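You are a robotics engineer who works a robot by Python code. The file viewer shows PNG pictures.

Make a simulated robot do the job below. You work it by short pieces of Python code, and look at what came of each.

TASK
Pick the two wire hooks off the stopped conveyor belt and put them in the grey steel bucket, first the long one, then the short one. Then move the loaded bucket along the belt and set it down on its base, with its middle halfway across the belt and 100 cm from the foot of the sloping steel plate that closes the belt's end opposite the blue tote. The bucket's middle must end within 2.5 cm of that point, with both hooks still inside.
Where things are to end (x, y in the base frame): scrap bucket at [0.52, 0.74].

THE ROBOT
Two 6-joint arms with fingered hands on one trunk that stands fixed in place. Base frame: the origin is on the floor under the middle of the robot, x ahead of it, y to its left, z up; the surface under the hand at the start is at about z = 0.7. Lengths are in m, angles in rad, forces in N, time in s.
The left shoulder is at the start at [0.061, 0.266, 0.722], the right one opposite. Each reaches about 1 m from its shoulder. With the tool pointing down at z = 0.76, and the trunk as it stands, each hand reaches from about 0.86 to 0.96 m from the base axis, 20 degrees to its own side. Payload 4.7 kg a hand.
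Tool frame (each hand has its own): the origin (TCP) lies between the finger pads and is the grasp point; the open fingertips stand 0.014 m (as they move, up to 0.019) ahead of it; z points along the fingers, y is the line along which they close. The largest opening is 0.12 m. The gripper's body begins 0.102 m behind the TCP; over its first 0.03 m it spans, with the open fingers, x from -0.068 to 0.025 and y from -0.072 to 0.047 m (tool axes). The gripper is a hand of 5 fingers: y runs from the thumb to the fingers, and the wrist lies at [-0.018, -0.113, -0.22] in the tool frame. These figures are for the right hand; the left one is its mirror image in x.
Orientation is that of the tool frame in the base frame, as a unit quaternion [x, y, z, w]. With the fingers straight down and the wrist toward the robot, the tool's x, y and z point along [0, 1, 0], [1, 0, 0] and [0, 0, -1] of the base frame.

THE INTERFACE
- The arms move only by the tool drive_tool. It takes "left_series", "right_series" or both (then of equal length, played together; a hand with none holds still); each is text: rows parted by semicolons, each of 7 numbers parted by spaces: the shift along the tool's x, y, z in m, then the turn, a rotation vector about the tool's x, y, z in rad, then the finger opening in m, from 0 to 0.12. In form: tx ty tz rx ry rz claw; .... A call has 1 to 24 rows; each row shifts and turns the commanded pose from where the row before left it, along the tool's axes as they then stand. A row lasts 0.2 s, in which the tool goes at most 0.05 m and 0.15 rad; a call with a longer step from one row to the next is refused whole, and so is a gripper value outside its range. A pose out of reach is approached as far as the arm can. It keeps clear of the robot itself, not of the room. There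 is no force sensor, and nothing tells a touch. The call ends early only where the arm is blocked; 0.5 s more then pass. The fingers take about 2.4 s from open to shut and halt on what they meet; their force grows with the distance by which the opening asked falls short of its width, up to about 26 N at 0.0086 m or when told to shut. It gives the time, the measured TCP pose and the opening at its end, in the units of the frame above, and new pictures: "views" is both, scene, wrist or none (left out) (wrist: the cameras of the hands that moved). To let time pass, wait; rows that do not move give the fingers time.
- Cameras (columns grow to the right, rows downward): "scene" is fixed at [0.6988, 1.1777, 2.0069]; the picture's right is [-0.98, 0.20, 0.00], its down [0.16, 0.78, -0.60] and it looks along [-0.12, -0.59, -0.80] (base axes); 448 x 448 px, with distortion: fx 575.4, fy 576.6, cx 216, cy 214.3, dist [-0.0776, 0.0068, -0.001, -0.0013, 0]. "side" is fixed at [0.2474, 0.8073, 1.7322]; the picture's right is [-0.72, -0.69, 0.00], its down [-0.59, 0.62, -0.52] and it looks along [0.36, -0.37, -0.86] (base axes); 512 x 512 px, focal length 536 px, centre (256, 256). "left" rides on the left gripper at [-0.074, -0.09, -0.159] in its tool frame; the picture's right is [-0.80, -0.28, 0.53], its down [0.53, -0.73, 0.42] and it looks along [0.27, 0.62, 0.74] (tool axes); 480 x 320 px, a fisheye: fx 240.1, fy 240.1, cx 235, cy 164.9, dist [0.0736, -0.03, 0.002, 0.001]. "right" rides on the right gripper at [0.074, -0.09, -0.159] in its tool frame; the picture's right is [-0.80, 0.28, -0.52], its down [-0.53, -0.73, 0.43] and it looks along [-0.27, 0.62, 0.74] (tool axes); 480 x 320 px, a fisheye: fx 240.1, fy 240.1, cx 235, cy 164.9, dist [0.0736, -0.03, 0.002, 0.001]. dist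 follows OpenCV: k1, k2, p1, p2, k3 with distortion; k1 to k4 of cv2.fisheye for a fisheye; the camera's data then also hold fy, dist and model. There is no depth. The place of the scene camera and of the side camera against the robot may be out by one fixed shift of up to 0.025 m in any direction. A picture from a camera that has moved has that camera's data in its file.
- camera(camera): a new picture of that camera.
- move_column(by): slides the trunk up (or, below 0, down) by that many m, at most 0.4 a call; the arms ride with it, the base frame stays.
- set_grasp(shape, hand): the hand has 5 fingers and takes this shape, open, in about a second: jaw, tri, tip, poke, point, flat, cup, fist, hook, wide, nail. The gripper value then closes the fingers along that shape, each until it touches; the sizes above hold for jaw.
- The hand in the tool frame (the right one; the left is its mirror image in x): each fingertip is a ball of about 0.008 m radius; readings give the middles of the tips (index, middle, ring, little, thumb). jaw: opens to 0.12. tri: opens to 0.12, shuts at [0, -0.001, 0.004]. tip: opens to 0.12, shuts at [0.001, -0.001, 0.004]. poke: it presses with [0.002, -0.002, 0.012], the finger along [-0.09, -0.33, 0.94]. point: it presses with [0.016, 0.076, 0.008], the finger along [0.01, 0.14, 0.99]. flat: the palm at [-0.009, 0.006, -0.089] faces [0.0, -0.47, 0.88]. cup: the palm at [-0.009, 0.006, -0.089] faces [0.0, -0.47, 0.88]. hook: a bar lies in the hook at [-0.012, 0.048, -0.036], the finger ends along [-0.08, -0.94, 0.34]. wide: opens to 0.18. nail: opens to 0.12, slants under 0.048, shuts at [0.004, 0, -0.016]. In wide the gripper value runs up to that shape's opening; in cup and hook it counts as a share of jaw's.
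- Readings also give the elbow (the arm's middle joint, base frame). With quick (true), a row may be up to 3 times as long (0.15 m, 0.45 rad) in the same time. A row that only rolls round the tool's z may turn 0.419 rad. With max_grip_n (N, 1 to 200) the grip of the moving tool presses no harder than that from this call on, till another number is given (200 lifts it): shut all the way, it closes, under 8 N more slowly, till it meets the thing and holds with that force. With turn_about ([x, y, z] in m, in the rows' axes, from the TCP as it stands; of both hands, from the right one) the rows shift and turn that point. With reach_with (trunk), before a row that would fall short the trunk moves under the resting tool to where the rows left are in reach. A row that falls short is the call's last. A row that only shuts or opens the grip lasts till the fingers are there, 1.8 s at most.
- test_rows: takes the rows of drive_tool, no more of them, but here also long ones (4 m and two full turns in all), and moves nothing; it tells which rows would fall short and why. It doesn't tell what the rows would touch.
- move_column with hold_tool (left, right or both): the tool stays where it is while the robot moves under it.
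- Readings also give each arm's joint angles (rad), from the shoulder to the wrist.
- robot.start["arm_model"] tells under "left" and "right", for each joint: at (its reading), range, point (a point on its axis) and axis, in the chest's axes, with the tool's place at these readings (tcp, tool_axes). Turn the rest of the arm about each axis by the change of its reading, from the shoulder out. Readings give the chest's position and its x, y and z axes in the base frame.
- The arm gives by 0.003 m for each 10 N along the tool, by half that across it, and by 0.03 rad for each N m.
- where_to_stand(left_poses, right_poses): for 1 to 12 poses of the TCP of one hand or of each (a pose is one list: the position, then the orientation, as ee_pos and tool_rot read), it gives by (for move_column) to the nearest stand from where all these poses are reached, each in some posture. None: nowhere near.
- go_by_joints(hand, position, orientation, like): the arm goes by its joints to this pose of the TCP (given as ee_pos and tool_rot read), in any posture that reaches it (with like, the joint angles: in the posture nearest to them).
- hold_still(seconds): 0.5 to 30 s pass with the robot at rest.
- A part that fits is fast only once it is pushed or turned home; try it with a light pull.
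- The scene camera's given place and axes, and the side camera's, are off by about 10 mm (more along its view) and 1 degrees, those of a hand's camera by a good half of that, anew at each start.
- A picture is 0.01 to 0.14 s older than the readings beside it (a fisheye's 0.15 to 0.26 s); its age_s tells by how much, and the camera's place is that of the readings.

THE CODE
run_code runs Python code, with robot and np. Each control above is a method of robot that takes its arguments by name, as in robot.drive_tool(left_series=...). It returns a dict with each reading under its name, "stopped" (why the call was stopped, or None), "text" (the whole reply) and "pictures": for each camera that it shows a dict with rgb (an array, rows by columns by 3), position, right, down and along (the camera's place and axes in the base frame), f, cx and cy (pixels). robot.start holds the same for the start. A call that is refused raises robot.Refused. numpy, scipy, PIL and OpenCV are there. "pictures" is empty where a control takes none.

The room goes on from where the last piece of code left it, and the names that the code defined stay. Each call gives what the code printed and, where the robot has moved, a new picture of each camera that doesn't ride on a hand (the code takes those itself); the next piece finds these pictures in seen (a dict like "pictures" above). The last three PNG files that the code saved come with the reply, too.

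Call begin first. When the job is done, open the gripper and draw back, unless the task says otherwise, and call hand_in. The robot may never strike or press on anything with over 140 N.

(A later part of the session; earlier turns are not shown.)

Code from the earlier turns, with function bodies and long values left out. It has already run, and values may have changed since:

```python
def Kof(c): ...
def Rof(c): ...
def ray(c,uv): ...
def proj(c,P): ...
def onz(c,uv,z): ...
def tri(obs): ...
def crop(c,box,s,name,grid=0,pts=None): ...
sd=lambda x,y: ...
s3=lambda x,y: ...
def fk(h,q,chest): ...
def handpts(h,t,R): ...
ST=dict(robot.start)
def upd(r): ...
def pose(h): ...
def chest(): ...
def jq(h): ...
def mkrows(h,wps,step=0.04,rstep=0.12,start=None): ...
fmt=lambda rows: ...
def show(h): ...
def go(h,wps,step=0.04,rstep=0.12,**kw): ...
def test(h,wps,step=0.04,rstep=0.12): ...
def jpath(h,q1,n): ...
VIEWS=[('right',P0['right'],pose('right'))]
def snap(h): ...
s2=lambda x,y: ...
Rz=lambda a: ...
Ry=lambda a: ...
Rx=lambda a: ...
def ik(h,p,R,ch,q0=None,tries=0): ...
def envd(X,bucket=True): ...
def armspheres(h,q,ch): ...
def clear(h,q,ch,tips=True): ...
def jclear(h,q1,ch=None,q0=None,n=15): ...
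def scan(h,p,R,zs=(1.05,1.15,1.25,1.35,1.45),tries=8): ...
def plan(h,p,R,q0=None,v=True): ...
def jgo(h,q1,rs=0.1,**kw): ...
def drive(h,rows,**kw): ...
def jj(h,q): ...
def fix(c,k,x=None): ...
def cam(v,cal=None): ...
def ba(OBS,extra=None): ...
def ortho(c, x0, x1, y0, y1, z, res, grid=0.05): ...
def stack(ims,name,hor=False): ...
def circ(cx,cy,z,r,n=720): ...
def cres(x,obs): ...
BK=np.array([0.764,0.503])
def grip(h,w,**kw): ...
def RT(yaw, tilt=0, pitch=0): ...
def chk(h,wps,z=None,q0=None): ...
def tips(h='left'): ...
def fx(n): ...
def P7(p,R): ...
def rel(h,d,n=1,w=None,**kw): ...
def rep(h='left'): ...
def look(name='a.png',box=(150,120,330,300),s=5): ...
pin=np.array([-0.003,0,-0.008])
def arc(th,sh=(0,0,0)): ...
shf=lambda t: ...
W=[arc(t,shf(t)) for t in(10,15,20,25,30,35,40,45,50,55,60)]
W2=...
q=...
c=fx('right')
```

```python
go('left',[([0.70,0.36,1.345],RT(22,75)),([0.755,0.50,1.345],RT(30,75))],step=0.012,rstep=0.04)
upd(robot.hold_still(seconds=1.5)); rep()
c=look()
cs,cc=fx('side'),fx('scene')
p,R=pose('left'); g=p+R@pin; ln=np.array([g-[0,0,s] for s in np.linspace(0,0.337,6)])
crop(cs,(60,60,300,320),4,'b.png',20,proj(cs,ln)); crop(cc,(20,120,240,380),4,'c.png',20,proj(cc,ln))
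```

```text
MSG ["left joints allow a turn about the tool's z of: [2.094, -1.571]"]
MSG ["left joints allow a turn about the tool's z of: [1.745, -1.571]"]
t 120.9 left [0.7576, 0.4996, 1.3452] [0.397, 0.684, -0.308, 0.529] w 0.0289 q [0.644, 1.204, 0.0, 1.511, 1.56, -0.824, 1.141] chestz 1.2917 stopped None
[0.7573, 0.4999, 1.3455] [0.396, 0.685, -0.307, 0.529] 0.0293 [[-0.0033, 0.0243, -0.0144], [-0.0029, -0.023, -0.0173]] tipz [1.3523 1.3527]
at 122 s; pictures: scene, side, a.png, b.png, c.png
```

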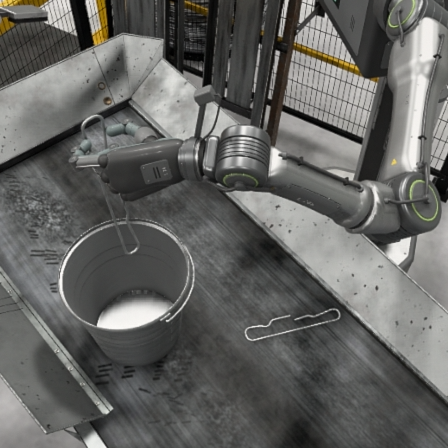

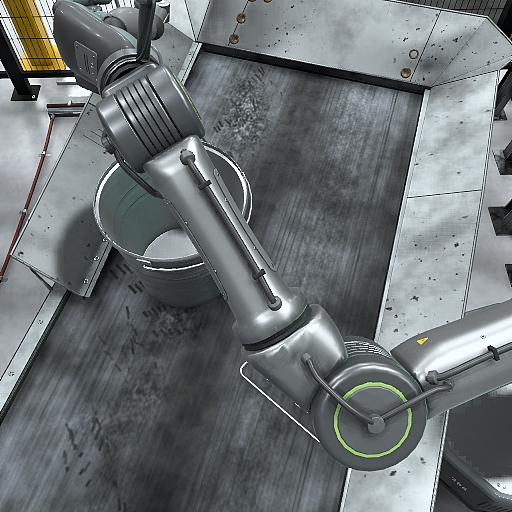

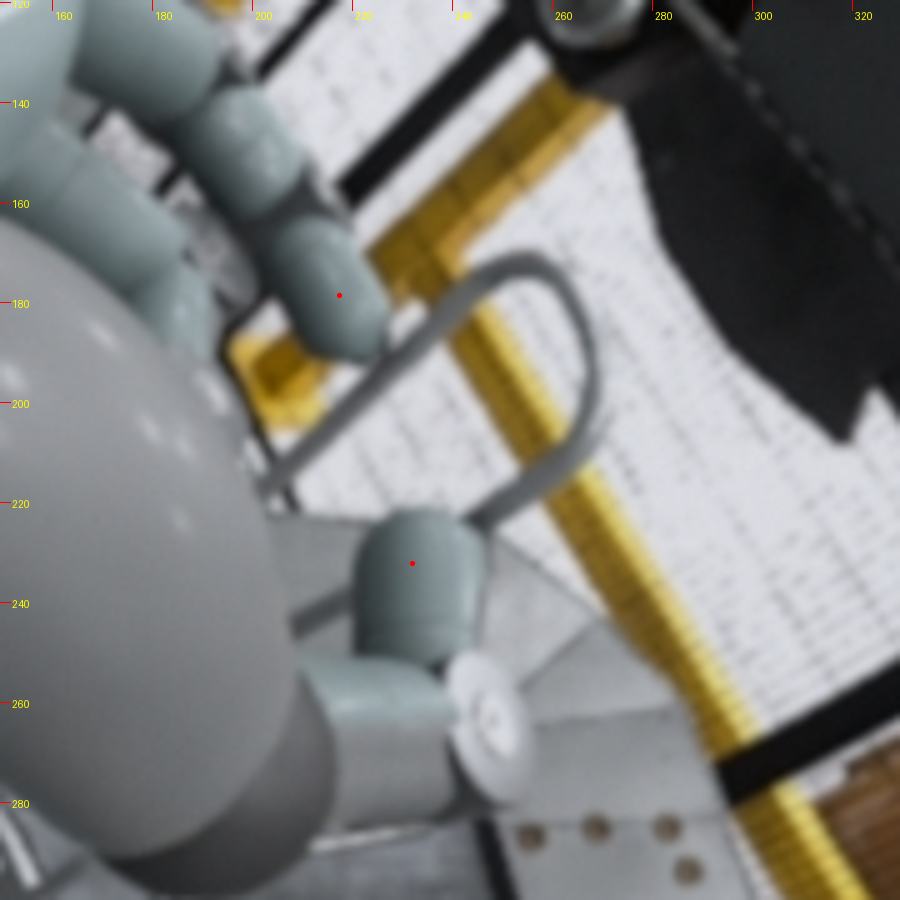

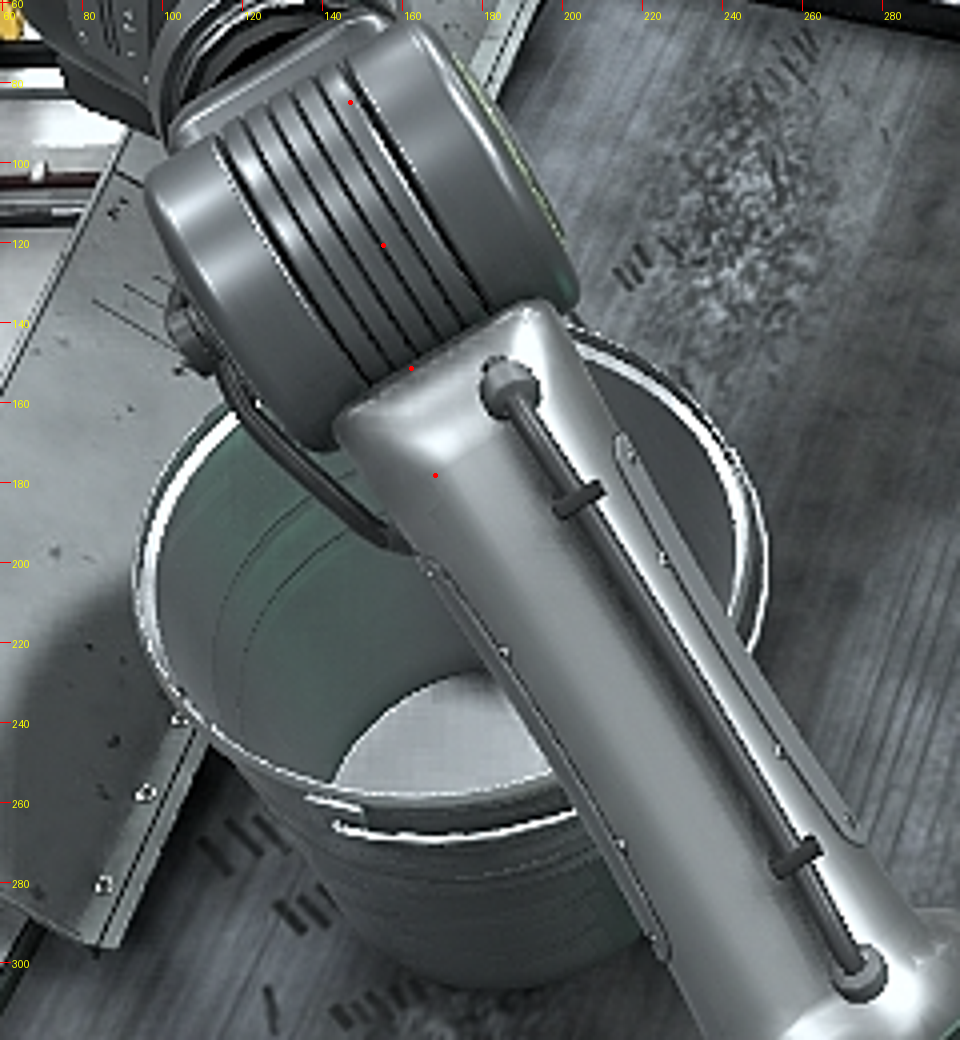

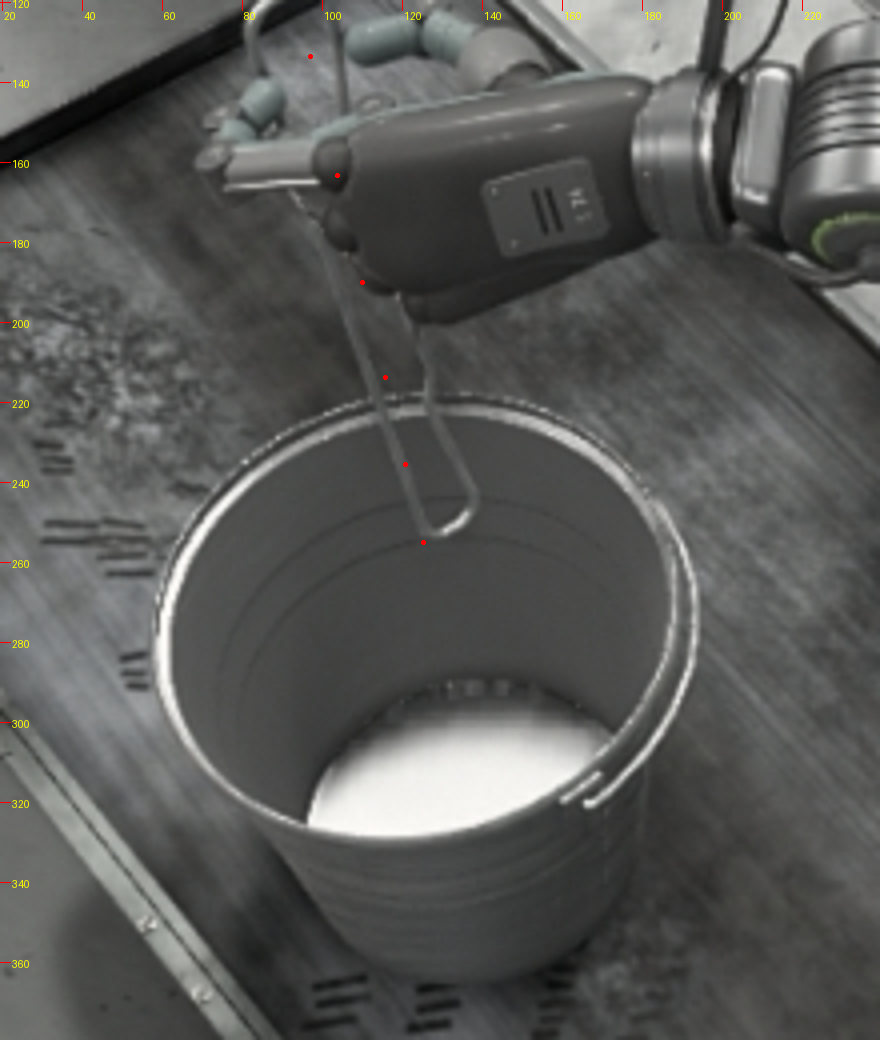

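```python
for z in(0.70,0.71,0.72):
    print(z,np.linalg.norm(onz(cam('S'),[(190,225.7),(160,234.5),(143,254),(220,236)],z)[:,:2]-BK,axis=1),np.linalg.norm(onz(cam(8),[s3(1040,438),s3(920,540),s3(960,470),s3(1120,455)],z)[:,:2]-BK,axis=1))
W=[([0.755,0.51,1.22],RT(30,72)),([0.745,0.535,1.12],RT(30,68)),([0.738,0.548,1.062],RT(30,65))]
chk('left',W)
go('left',W,step=0.014,rstep=0.04); upd(robot.hold_still(seconds=0.8)); rep()
c=look()
cs,cc=fx('side'),fx('scene')
p,R=pose('left'); g=p+R@pin; ln=np.array([g-[0,0,s] for s in np.linspace(0,0.337,6)]); print(ln[-1])
crop(cs,(60,100,300,320),4,'b.png',20,proj(cs,ln)); crop(cc,(20,160,240,380),4,'c.png',20,proj(cc,ln))
```

```text
0.7 [0.1046 0.1046 0.1042 0.104 ] [0.1075 0.1005 0.1091 0.1051]
0.71 [0.0979 0.0983 0.1003 0.0999] [0.1    0.0954 0.1014 0.1005]
0.72 [0.0912 0.092  0.0966 0.0962] [0.0926 0.0906 0.0936 0.0961]
[0.755 0.51  1.22 ] e 0.000 [ 0.47  1.12  0.    1.5   1.56 -0.73  0.97] {}
[0.745 0.535 1.12 ] e 0.000 [ 0.37  1.05  0.    1.42  1.63 -0.7   0.73] {}
[0.738 0.548 1.062] e 0.000 [ 0.33  1.01  0.    1.36  1.64 -0.69  0.6 ] {'bucket': 0.077}
MSG ["left joints allow a turn about the tool's z of: [1.222, -2.094]"]
t 127.4 left [0.7378, 0.5473, 1.0604] [0.424, 0.731, -0.266, 0.464] w 0.0292 q [0.328, 1.011, 0.0, 1.374, 1.637, -0.689, 0.6] chestz 1.2917 stopped None
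[0.7378, 0.5472, 1.0604] [0.425, 0.731, -0.267, 0.463] 0.0289 [[-0.0021, 0.0236, -0.015], [-0.0019, -0.0231, -0.0168]] tipz [1.0688 1.0693]
[0.7348 0.5523 0.7295]
at 128 s; pictures: scene, side, a.png, b.png, c.png
```

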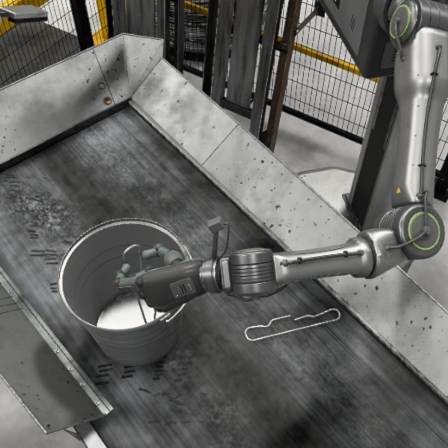

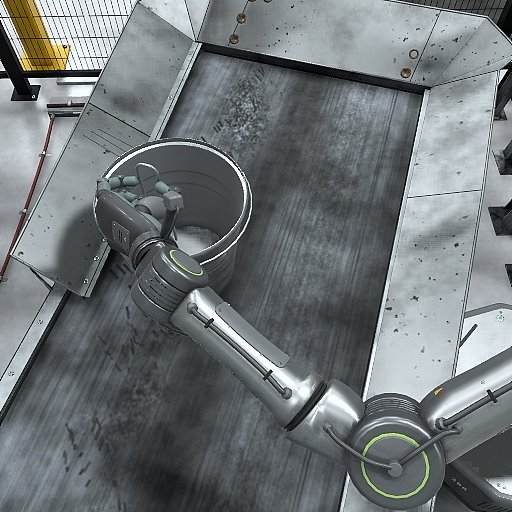

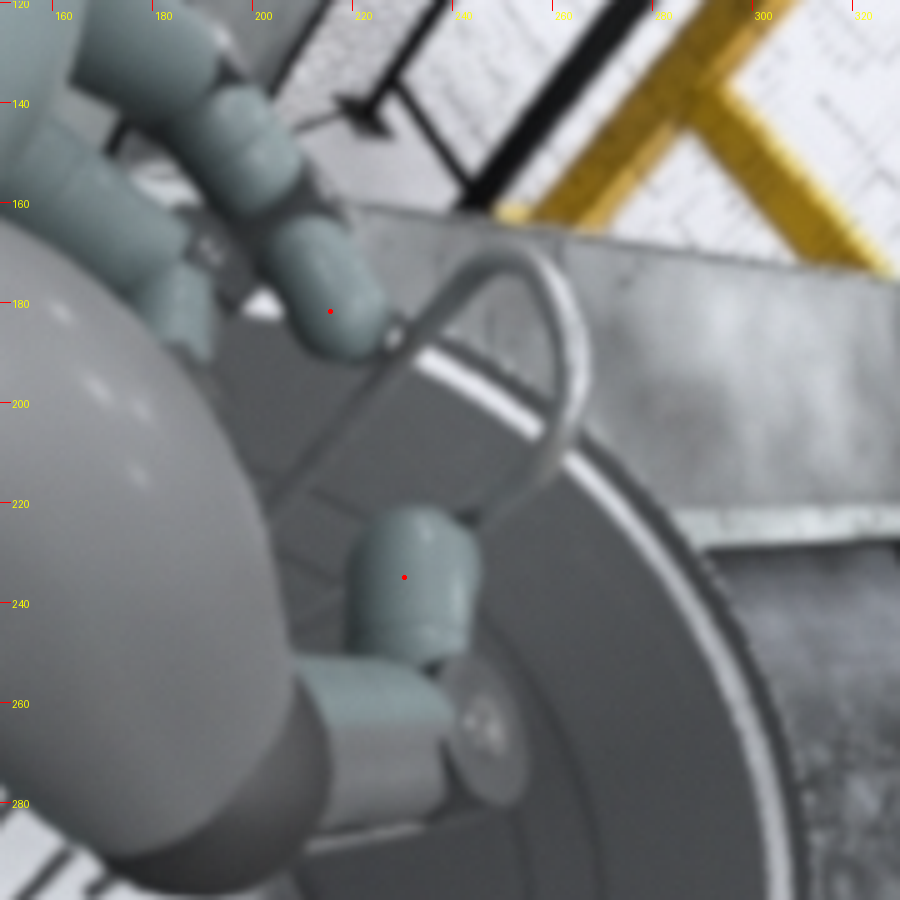

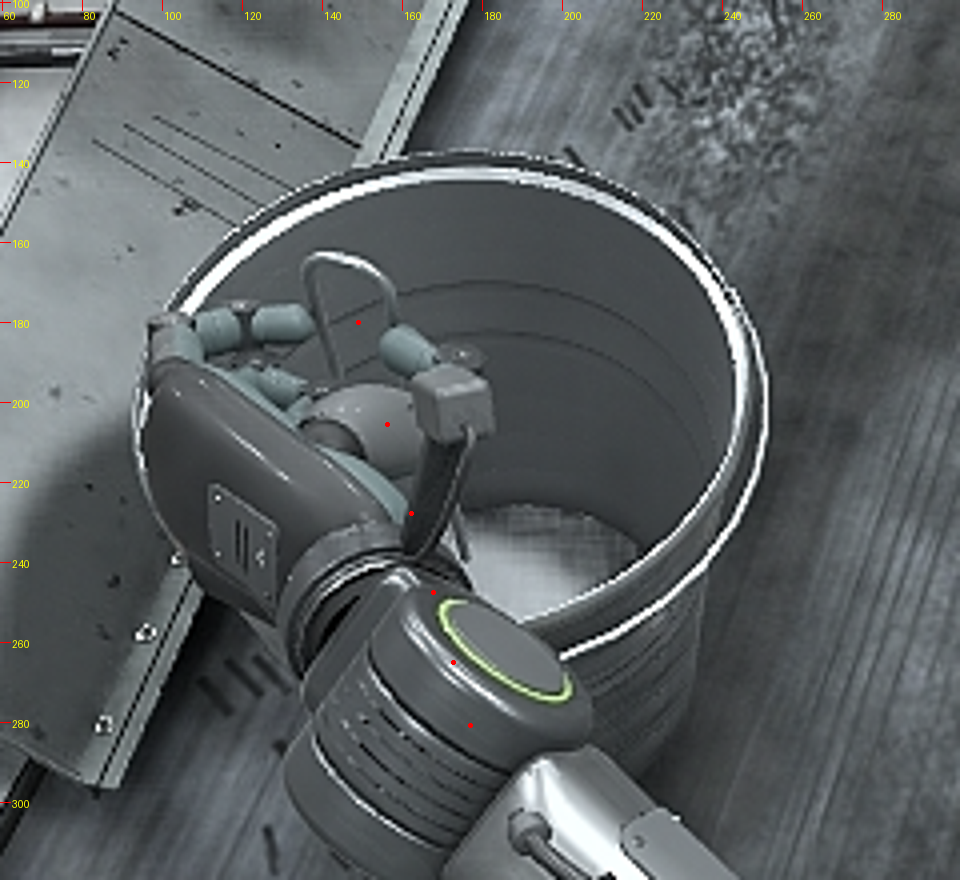

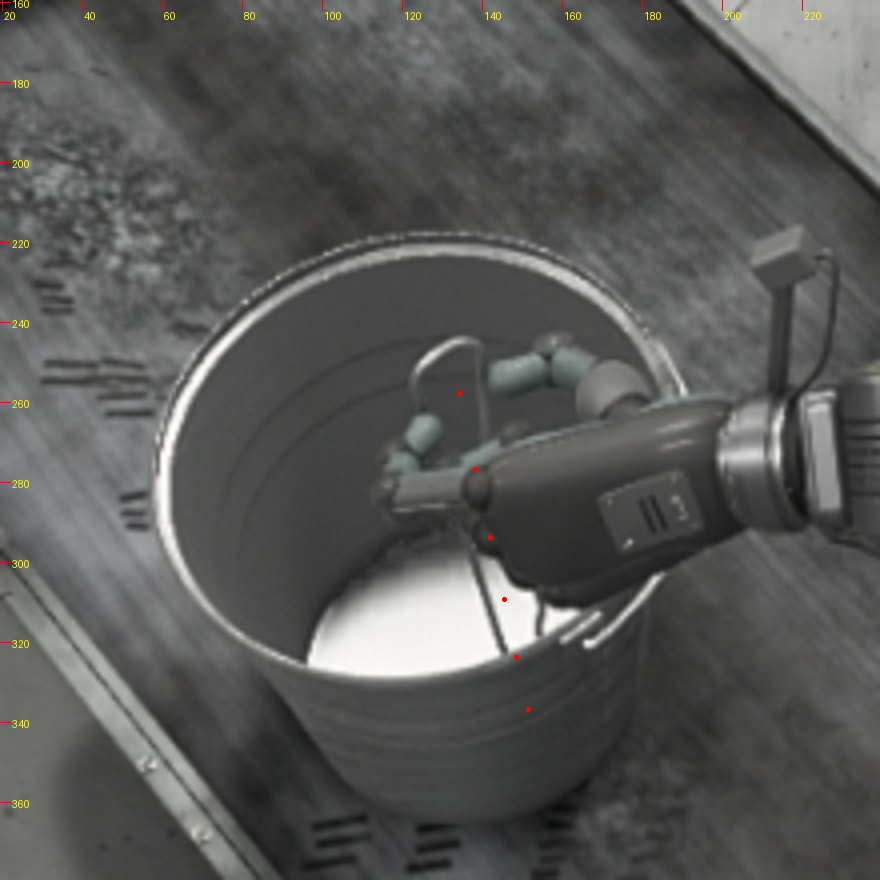

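```python
E=np.array([0.731,0.559,0.711]); u=np.array([0.5,-0.866,0])
def lean(a,L,tilt):
    R=RT(30,tilt); g=E+L*(np.sin(np.radians(a))*u+np.cos(np.radians(a))*np.array([0,0,1.])); return g-R@pin,R
W=[lean(0,0.341,65),lean(4,0.336,65),lean(10,0.334,64),lean(18,0.333,61),lean(26,0.333,58),lean(33,0.333,55)]
chk('left',W)
go('left',W,step=0.01,rstep=0.04); upd(robot.hold_still(seconds=0.8)); rep()
c=look(box=(120,90,360,320),s=4)
cs,cc=fx('side'),fx('scene')
p,R=pose('left'); g=p+R@pin; ln=np.array([g+(E-g)*s for s in np.linspace(0,1,6)])
crop(cs,(60,60,300,320),4,'b.png',20,proj(cs,ln)); crop(cc,(20,160,240,380),4,'c.png',20,proj(cc,ln))
```

```text
[0.734  0.5538 1.0459] e 0.000 [ 0.32  0.99  0.    1.33  1.68 -0.69  0.54] {'bucket': 0.062}
[0.7457 0.5335 1.0401] e 0.000 [ 0.34  0.95  0.    1.35  1.6  -0.69  0.59] {'bucket': 0.055}
[0.7629 0.5037 1.0337] e 0.000 [ 0.38  0.89  0.    1.37  1.45 -0.71  0.67] {'bucket': 0.059}
[0.7852 0.4651 1.0212] e 0.000 [ 0.43  0.8   0.    1.39  1.25 -0.76  0.76] {'bucket': 0.067}
[0.8066 0.4281 1.0035] e 0.000 [ 0.48  0.71  0.    1.38  1.08 -0.81  0.81] {'bucket': 0.07}
[0.8241 0.3978 0.9832] e 0.000 [ 0.52  0.63  0.    1.36  0.95 -0.84  0.82] {'bucket': 0.065}
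MSG ["left joints allow a turn about the tool's z of: [1.222, -1.92]"]
t 134.2 left [0.8267, 0.3993, 0.9836] [0.444, 0.767, -0.232, 0.402] w 0.0 q [0.52, 0.635, 0.0, 1.361, 0.956, -0.84, 0.82] chestz 1.2912 stopped None
[0.8267, 0.3996, 0.9838] [0.444, 0.767, -0.232, 0.402] 0.0 [[-0.0048, 0.0052, -0.0153], [-0.0029, -0.0086, -0.0172]] tipz [0.9965 0.996 ]
at 135 s; pictures: scene, side, a.png, b.png, c.png
```

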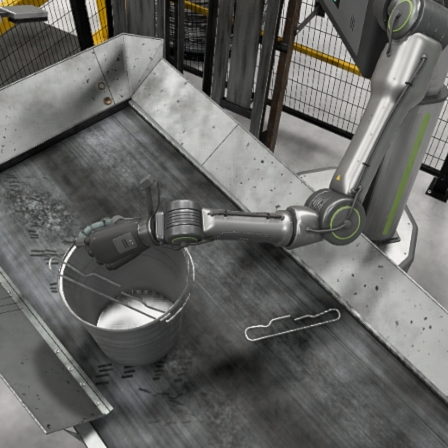

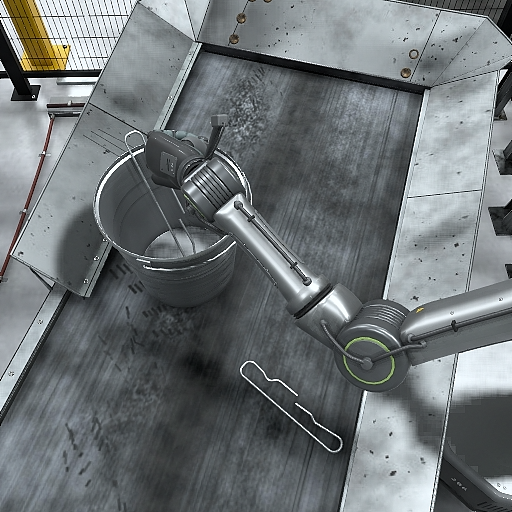

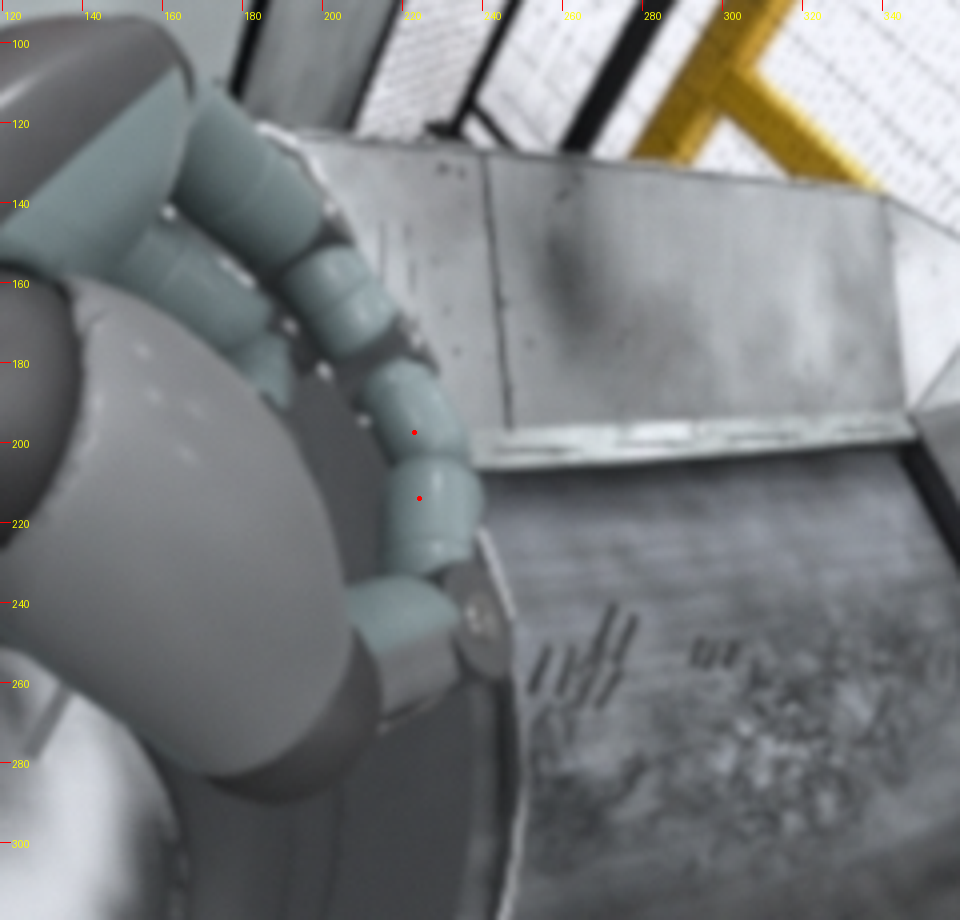

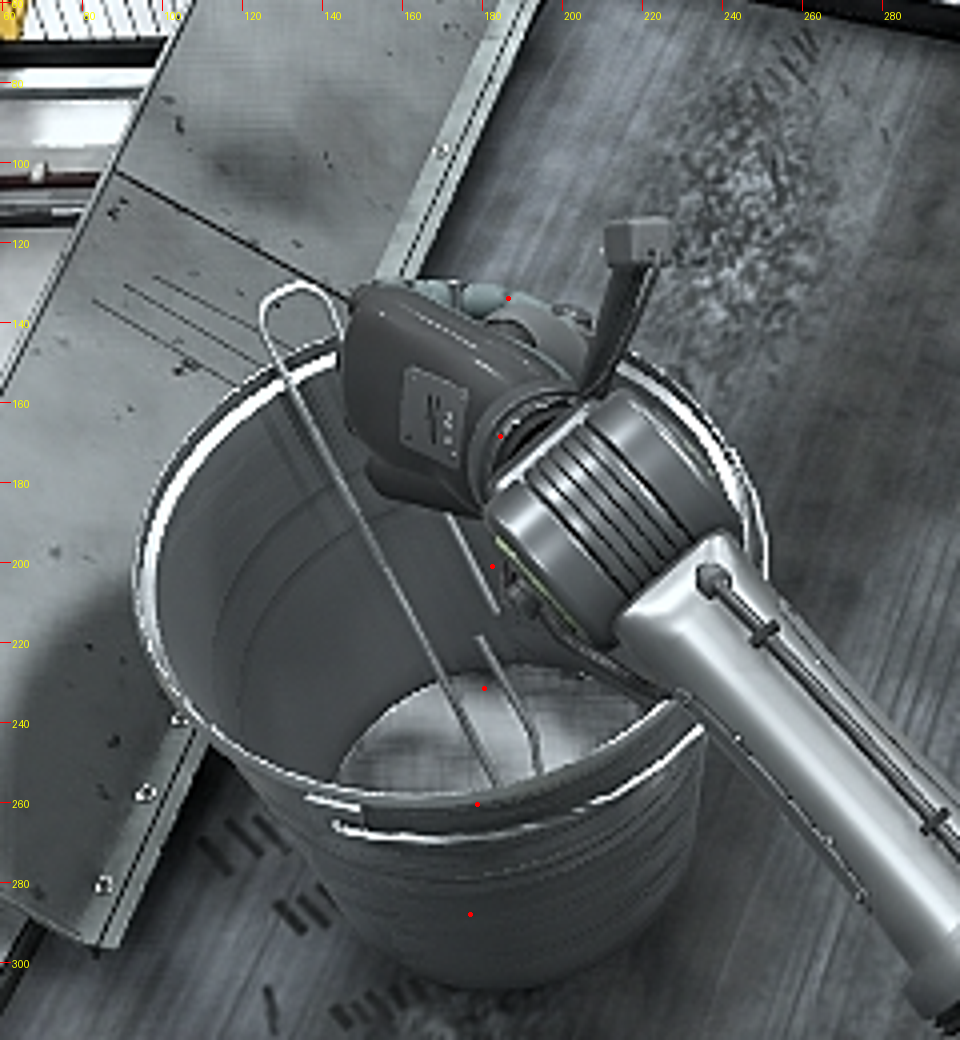

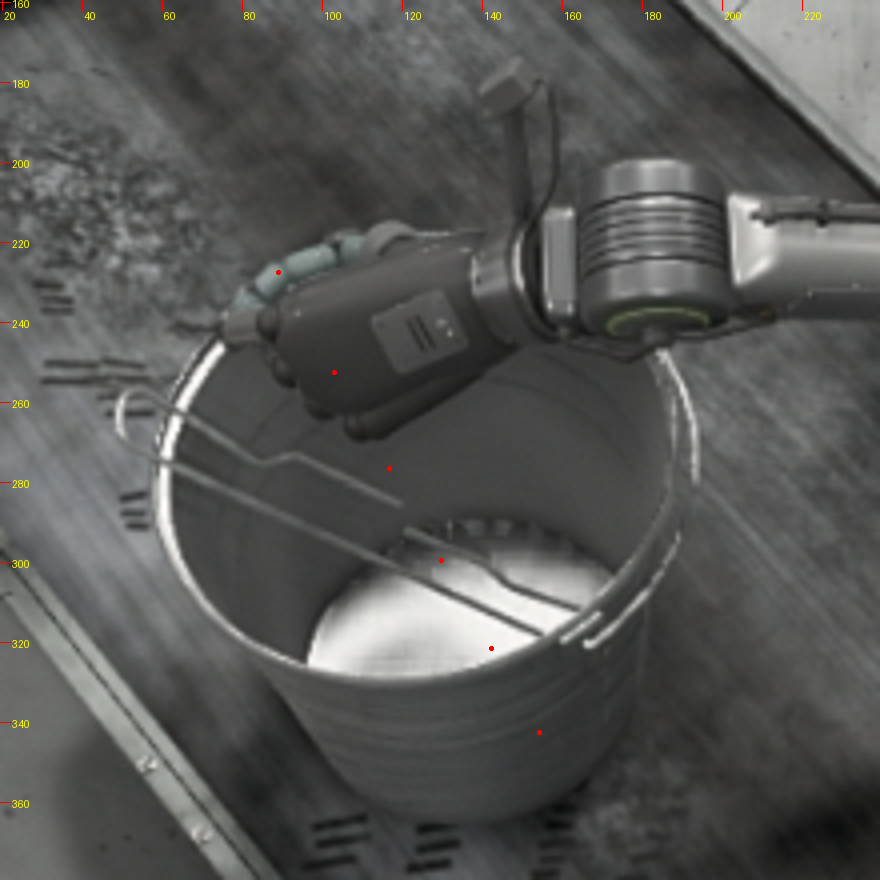

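```python
W=[([0.80,0.40,1.05],RT(30,50)),([0.68,0.42,1.10],RT(30,20))]
chk('left',W); go('left',W,step=0.03,rstep=0.08); grip('left',0.047)
for z in(1.29,1.40,1.45):
    print(z)
    chk('left',[([0.56,0.55,1.05],RT(50)),([0.49,0.578,0.85],RT(90)),([0.49,0.578,0.694],RT(90)),([0.46,0.578,0.85],RT(90,45)),([0.46,0.578,0.95],RT(90,70)),([0.6,0.55,1.2],RT(60,70))],z)
    chk('left',[([0.49,0.578,0.85],RT(-45)),([0.49,0.578,0.694],RT(-90)),([0.30,0.572,0.694],RT(-88))],z,np.array([0.1,.75,0,1.1,1.4,-1.5,-1.9]))
```

```text
[0.8  0.4  1.05] e 0.000 [ 0.54  0.72  0.    1.55  0.87 -1.04  0.99] {}
[0.68 0.42 1.1 ] e 0.000 [ 0.59  0.84  0.    1.95  0.7  -1.73  1.04] {}
MSG ["left joints allow a turn about the tool's z of: [2.269, -0.349]"]
t 137.6 left [0.6782, 0.4182, 1.1013] [0.488, 0.855, -0.088, 0.152] w 0.0 q [0.595, 0.838, 0.0, 1.962, 0.7, -1.735, 1.054] chestz 1.2912 stopped None
grip 0.047 -> 0.0473 [[-0.0017, 0.0309, -0.0155], [0.0114, -0.0039, -0.0565], [0.0303, -0.0074, -0.0661], [0.0428, -0.0104, -0.0745], [-0.0005, -0.0321, -0.0161]] None
1.29
[0.56 0.55 1.05] e 0.000 [ 0.39  1.    0.    2.08  0.55 -2.    1.16] {}
[0.49  0.578 0.85 ] e 0.011 [ 0.14  0.67  0.    1.9   0.03 -2.01  1.53] {'plate': 0.083, 'bucket': 0.052}
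[0.49  0.578 0.694] e 0.000 [ 0.09  0.47  0.    1.57 -0.18 -1.66  1.54] {'plate': 0.02, 'belt': 0.029, 'bucket': 0.05}
[0.46  0.578 0.85 ] e 0.000 [-0.31  0.67  0.    2.15 -0.21 -1.27  2.18] {'plate': 0.087}
[0.46  0.578 0.95 ] e 0.000 [-0.43  0.74  0.    2.26 -0.49 -1.06  2.63] {}
[0.6  0.55 1.2 ] e 0.008 [-0.24  1.7   0.    2.18  0.1  -0.69  3.  ] {}
[0.49  0.578 0.85 ] e 0.000 [-0.02  1.08  0.    1.59  1.57 -1.12 -0.9 ] {'bucket': 0.079}
[0.49  0.578 0.694] e 0.000 [ 0.31  0.76  0.    0.87  1.35 -1.62 -2.01] {'belt': 0.029}
[0.3   0.572 0.694] e 0.000 [-0.23  0.91  0.    1.43  1.59 -1.42 -1.87] {'plate': 0.042, 'belt': 0.029}
1.4
[0.56 0.55 1.05] e 0.000 [ 0.24  0.83  0.    2.01  0.32 -1.83  1.06] {}
[0.49  0.578 0.85 ] e 0.000 [ 0.1   0.52  0.    1.69 -0.13 -1.78  1.52] {'bucket': 0.052}
[0.49  0.578 0.694] e 0.000 [ 0.13  0.38  0.    1.21 -0.28 -1.35  1.62] {'belt': 0.029, 'bucket': 0.05}
[0.46  0.578 0.85 ] e 0.000 [-0.31  0.49  0.    1.87 -0.38 -0.98  2.18] {}
[0.46  0.578 0.95 ] e 0.000 [-0.42  0.52  0.    1.97 -0.72 -0.77  2.71] {}
[0.6  0.55 1.2 ] e 0.000 [-0.19  1.27  0.    2.11  0.11 -0.66  2.56] {}
[0.49  0.578 0.85 ] e 0.000 [ 0.01  0.88  0.    1.37  1.46 -1.11 -1.11] {'bucket': 0.079}
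[0.49  0.578 0.694] e 0.015 [ 0.54  0.64  0.    0.17  1.23 -1.39 -2.46] {'belt': 0.036}
[0.3   0.572 0.694] e 0.055 [ 0.37  0.69  0.    0.03  1.37 -1.49 -2.72] {'plate': 0.064, 'belt': -0.0}
1.45
[0.56 0.55 1.05] e 0.000 [ 0.19  0.74  0.    1.95  0.23 -1.73  1.02] {}
[0.49  0.578 0.85 ] e 0.000 [ 0.09  0.46  0.    1.56 -0.18 -1.65  1.54] {'bucket': 0.052}
[0.49  0.578 0.694] e 0.000 [ 0.18  0.35  0.    0.98 -0.32 -1.18  1.69] {'belt': 0.029, 'bucket': 0.05}
[0.46  0.578 0.85 ] e 0.000 [-0.29  0.43  0.    1.71 -0.47 -0.85  2.23] {}
[0.46  0.578 0.95 ] e 0.000 [-0.4   0.45  0.    1.82 -0.87 -0.66  2.82] {}
[0.6  0.55 1.2 ] e 0.000 [-0.19  1.11  0.    2.05  0.08 -0.61  2.42] {}
[0.49  0.578 0.85 ] e 0.000 [ 0.04  0.8   0.    1.23  1.44 -1.09 -1.24] {'bucket': 0.079}
[0.49  0.578 0.694] e 0.041 [ 0.51  0.6   0.    0.17  1.23 -1.29 -2.49] {'belt': 0.05}
[0.3   0.572 0.694] e 0.026 [ 0.34  0.65  0.    0.03  1.38 -1.38 -2.75] {'plate': 0.05, 'belt': 0.014}
at 139 s; pictures: scene, side
```

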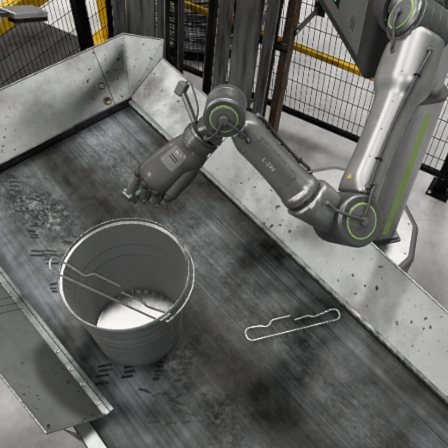

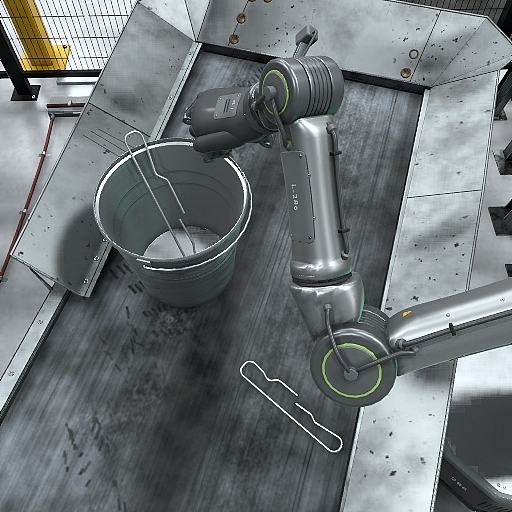

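```python
go('left',[([0.60,0.48,1.06],RT(35,15))],step=0.03,rstep=0.08)
upd(robot.move_column(by=0.15)); show('left')
W=[([0.52,0.55,1.1],RT(55,12)),([0.45,0.578,0.95],RT(80,8)),([0.45,0.578,0.82],RT(90,0))]
chk('left',W); test('left',W)
```

```text
MSG ["left joints allow a turn about the tool's z of: [2.443, -0.349]"]
t 140.2 left [0.6017, 0.4819, 1.0615] [0.462, 0.877, -0.06, 0.117] w 0.0474 q [0.36, 1.044, 0.0, 2.103, 0.763, -1.642, 1.173] chestz 1.2917 stopped None
t 142.7 left [0.6034, 0.4834, 1.2102] [0.462, 0.877, -0.06, 0.115] w 0.0474 q [0.36, 1.042, 0.0, 2.101, 0.763, -1.642, 1.169] chestz 1.4422 stopped None
[0.52 0.55 1.1 ] e 0.000 [ 0.04  1.02  0.    2.17  0.49 -1.63  1.45] {}
[0.45  0.578 0.95 ] e 0.000 [-0.1   0.68  0.    2.01  0.04 -1.7   1.57] {}
[0.45  0.578 0.82 ] e 0.000 [-0.    0.46  0.    1.61 -0.19 -1.6   1.57] {'bucket': 0.077}
13 every row is in reach
left fingertips at the last pose, as now bent (base frame): [[0.451, 0.608, 0.837], [0.438, 0.573, 0.877], [0.419, 0.569, 0.887], [0.406, 0.567, 0.895], [0.45, 0.544, 0.837]]
at 143 s; pictures: scene, side
```

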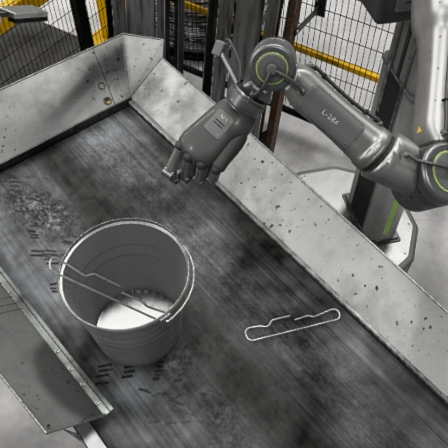

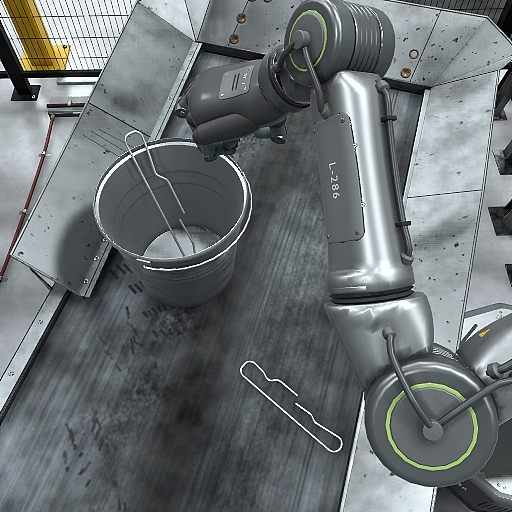

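```python
W=W+[([0.46,0.578,0.755],RT(90,0,1))]
go('left',W,step=0.035,rstep=0.1); upd(robot.hold_still(seconds=0.8)); rep()
snap('left'); iL=len(VIEWS)-1
crop(cam(iL),(0,0,480,320),3,'a.png',50)
ortho(cam(iL),0.42,0.54,0.53,0.63,0.7025,0.00015,0.02).save('b.png')
```

```text
MSG ["left joints allow a turn about the tool's z of: [3.491, -1.745]"]
t 146.5 left [0.4592, 0.5766, 0.7579] [0.001, 1.0, 0.009, 0.001] w 0.0474 q [0.037, 0.391, 0.0, 1.398, -0.276, -1.433, 1.607] chestz 1.4434 stopped None
[0.458, 0.5761, 0.7576] [0.0, 1.0, 0.01, 0.001] 0.0474 [[-0.0017, 0.0309, -0.0155], [-0.0005, -0.0321, -0.0161]] tipz [0.7737 0.7731]
at 147 s; pictures: scene, side, a.png, b.png
```

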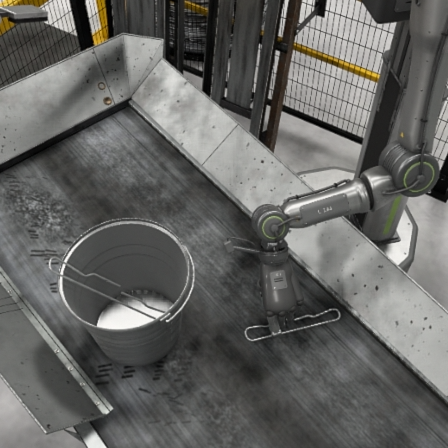

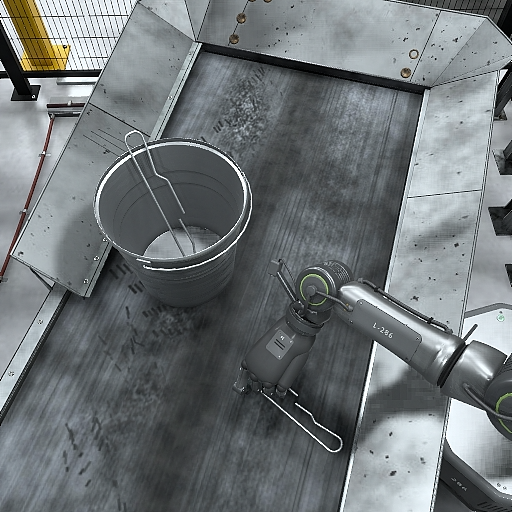

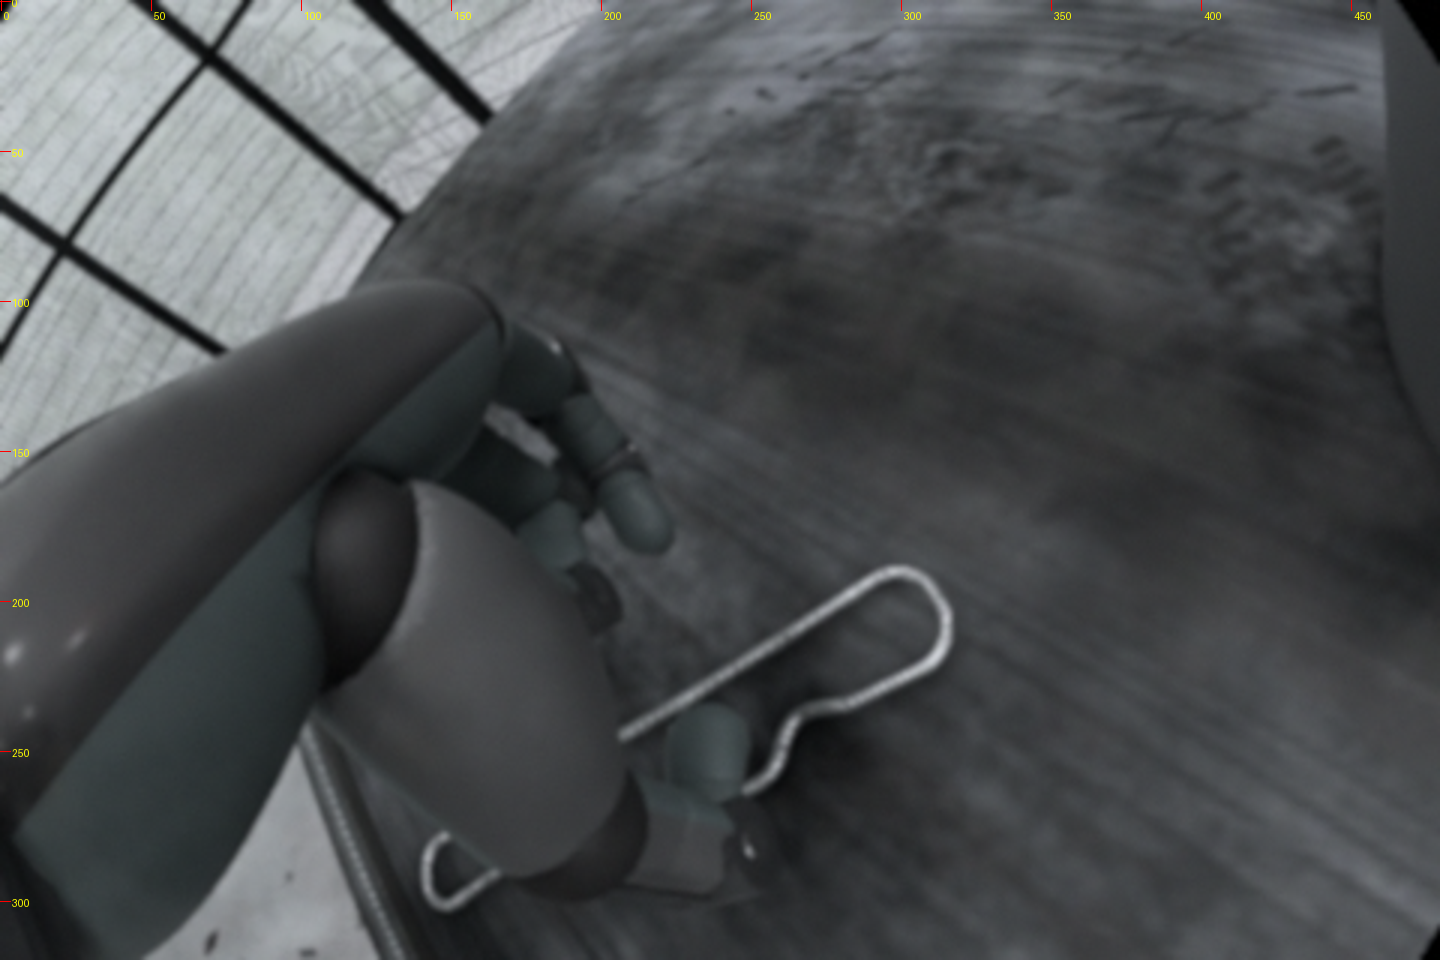

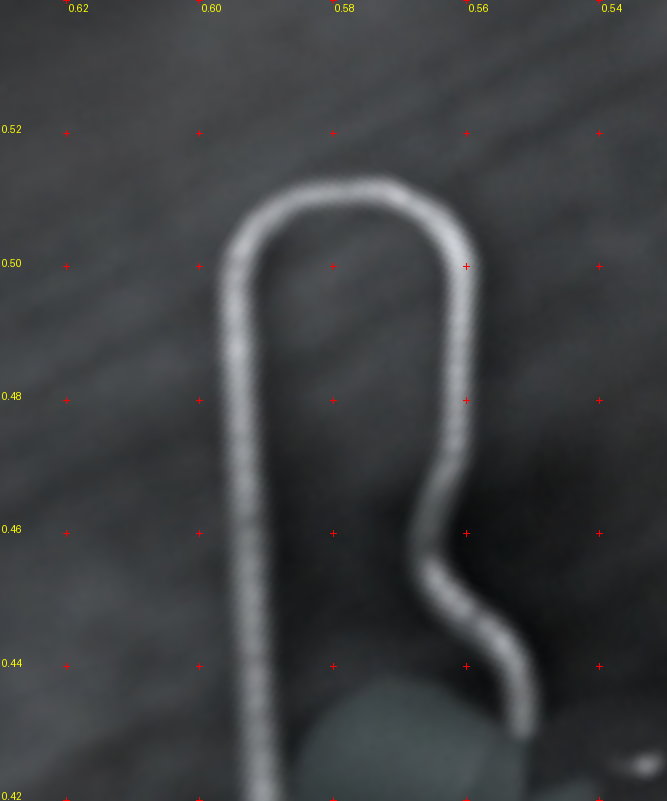

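```python
go('left',[([0.477,0.578,0.73],RT(90,0,1)),([0.477,0.578,0.708],RT(90,0,1))],step=0.012); upd(robot.hold_still(seconds=0.6)); rep()
snap('left'); iL=len(VIEWS)-1
tp=tips()[[0,4]]; print(tp)
crop(cam(iL),(150,120,330,300),5,'a.png',20,proj(cam(iL),np.r_[tp,np.c_[tp[:,:2],[.702,.702]]]))
ortho(cam(iL),0.42,0.54,0.53,0.63,0.7025,0.00015,0.02).save('b.png')
```

```text
MSG ["left joints allow a turn about the tool's z of: [2.618, -1.047]"]
t 148.8 left [0.4782, 0.58, 0.7089] [0.0, 1.0, 0.007, 0.0] w 0.0474 q [0.12, 0.358, 0.0, 1.143, -0.318, -1.272, 1.66] chestz 1.4434 stopped None
[0.4782, 0.5799, 0.709] [0.0, 1.0, 0.008, 0.0] 0.0474 [[-0.0017, 0.0309, -0.0155], [-0.0005, -0.0321, -0.0161]] tipz [0.725  0.7246]
[[0.4799 0.6105 0.725 ]
 [0.4787 0.5475 0.7246]]
at 149 s; pictures: scene, side, a.png, b.png
```

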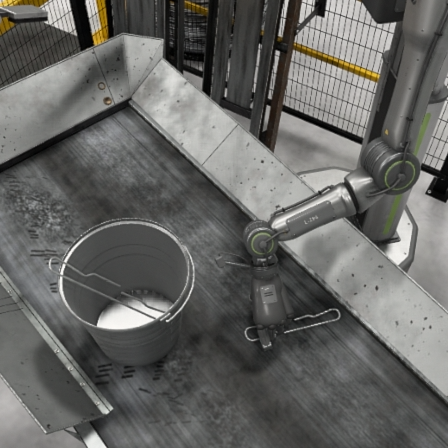

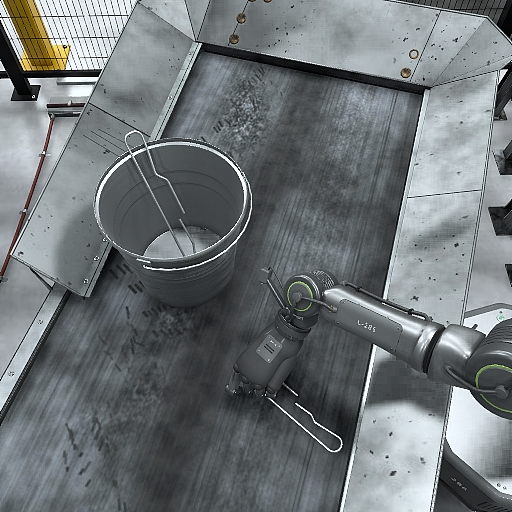

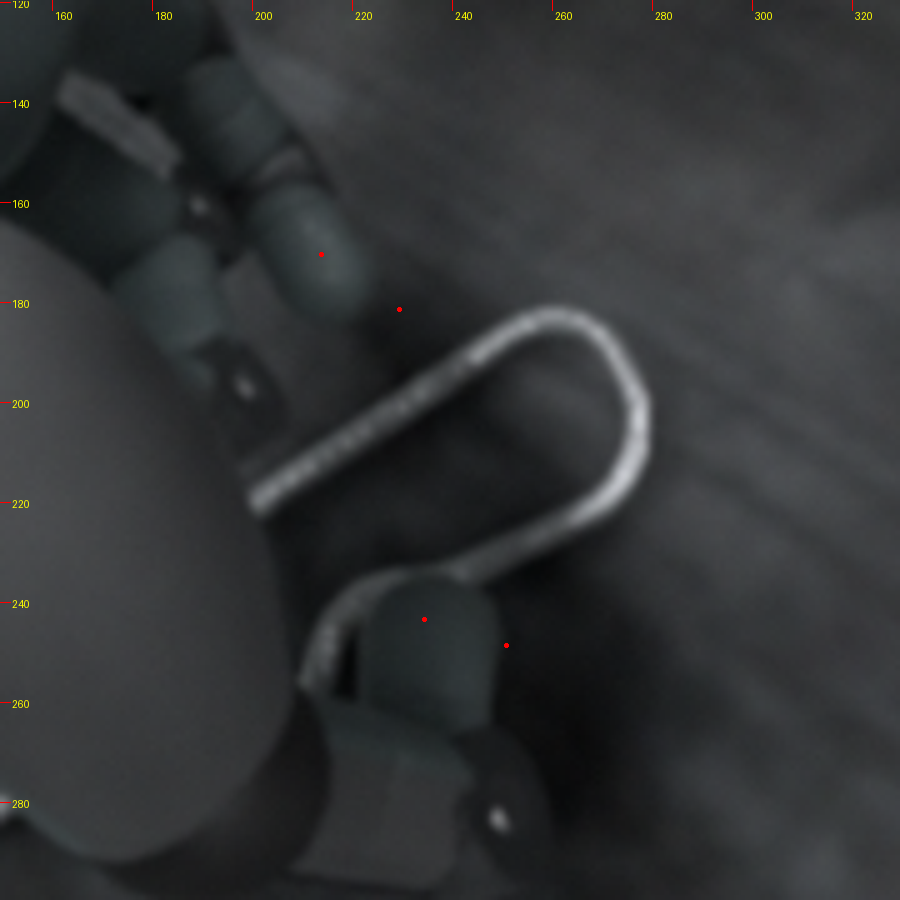

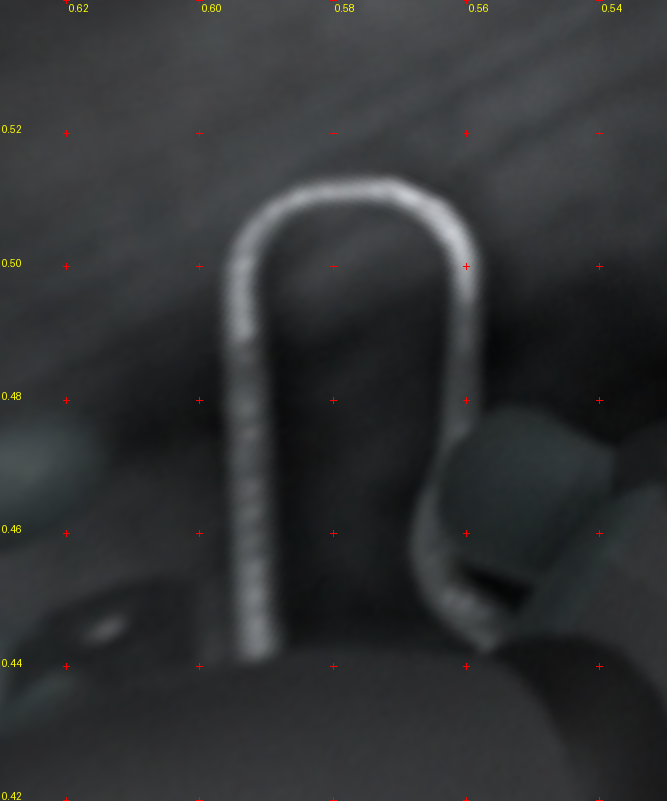

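```python
rel('left',[-0.002,-0.002,-0.009],2); upd(robot.hold_still(seconds=0.5)); rep()
for i in range(3):
    rel('left',[0,0,-0.003],1); upd(robot.hold_still(seconds=0.5)); rep()
```

```text
[0.4766, 0.579, 0.7002] [0.0, 1.0, 0.008, 0.0] 0.0474 [[-0.0017, 0.0309, -0.0155], [-0.0005, -0.0321, -0.0161]] tipz [0.7162 0.7158]
[0.4759, 0.5766, 0.6949] [0.0, 1.0, 0.008, 0.0] 0.0474 [[-0.0017, 0.0309, -0.0155], [-0.0005, -0.0321, -0.0161]] tipz [0.7109 0.7105]
[0.4746, 0.5781, 0.6945] [0.0, 1.0, 0.008, 0.0] 0.0469 [[-0.0019, 0.0318, -0.0158], [-0.0005, -0.0321, -0.0161]] tipz [0.7108 0.7101]
[0.4747, 0.578, 0.6947] [0.001, 1.0, 0.009, 0.001] 0.0476 [[-0.0009, 0.0322, -0.0156], [-0.0026, -0.0328, -0.0164]] tipz [0.7109 0.7105]
at 155 s; pictures: scene, side
```

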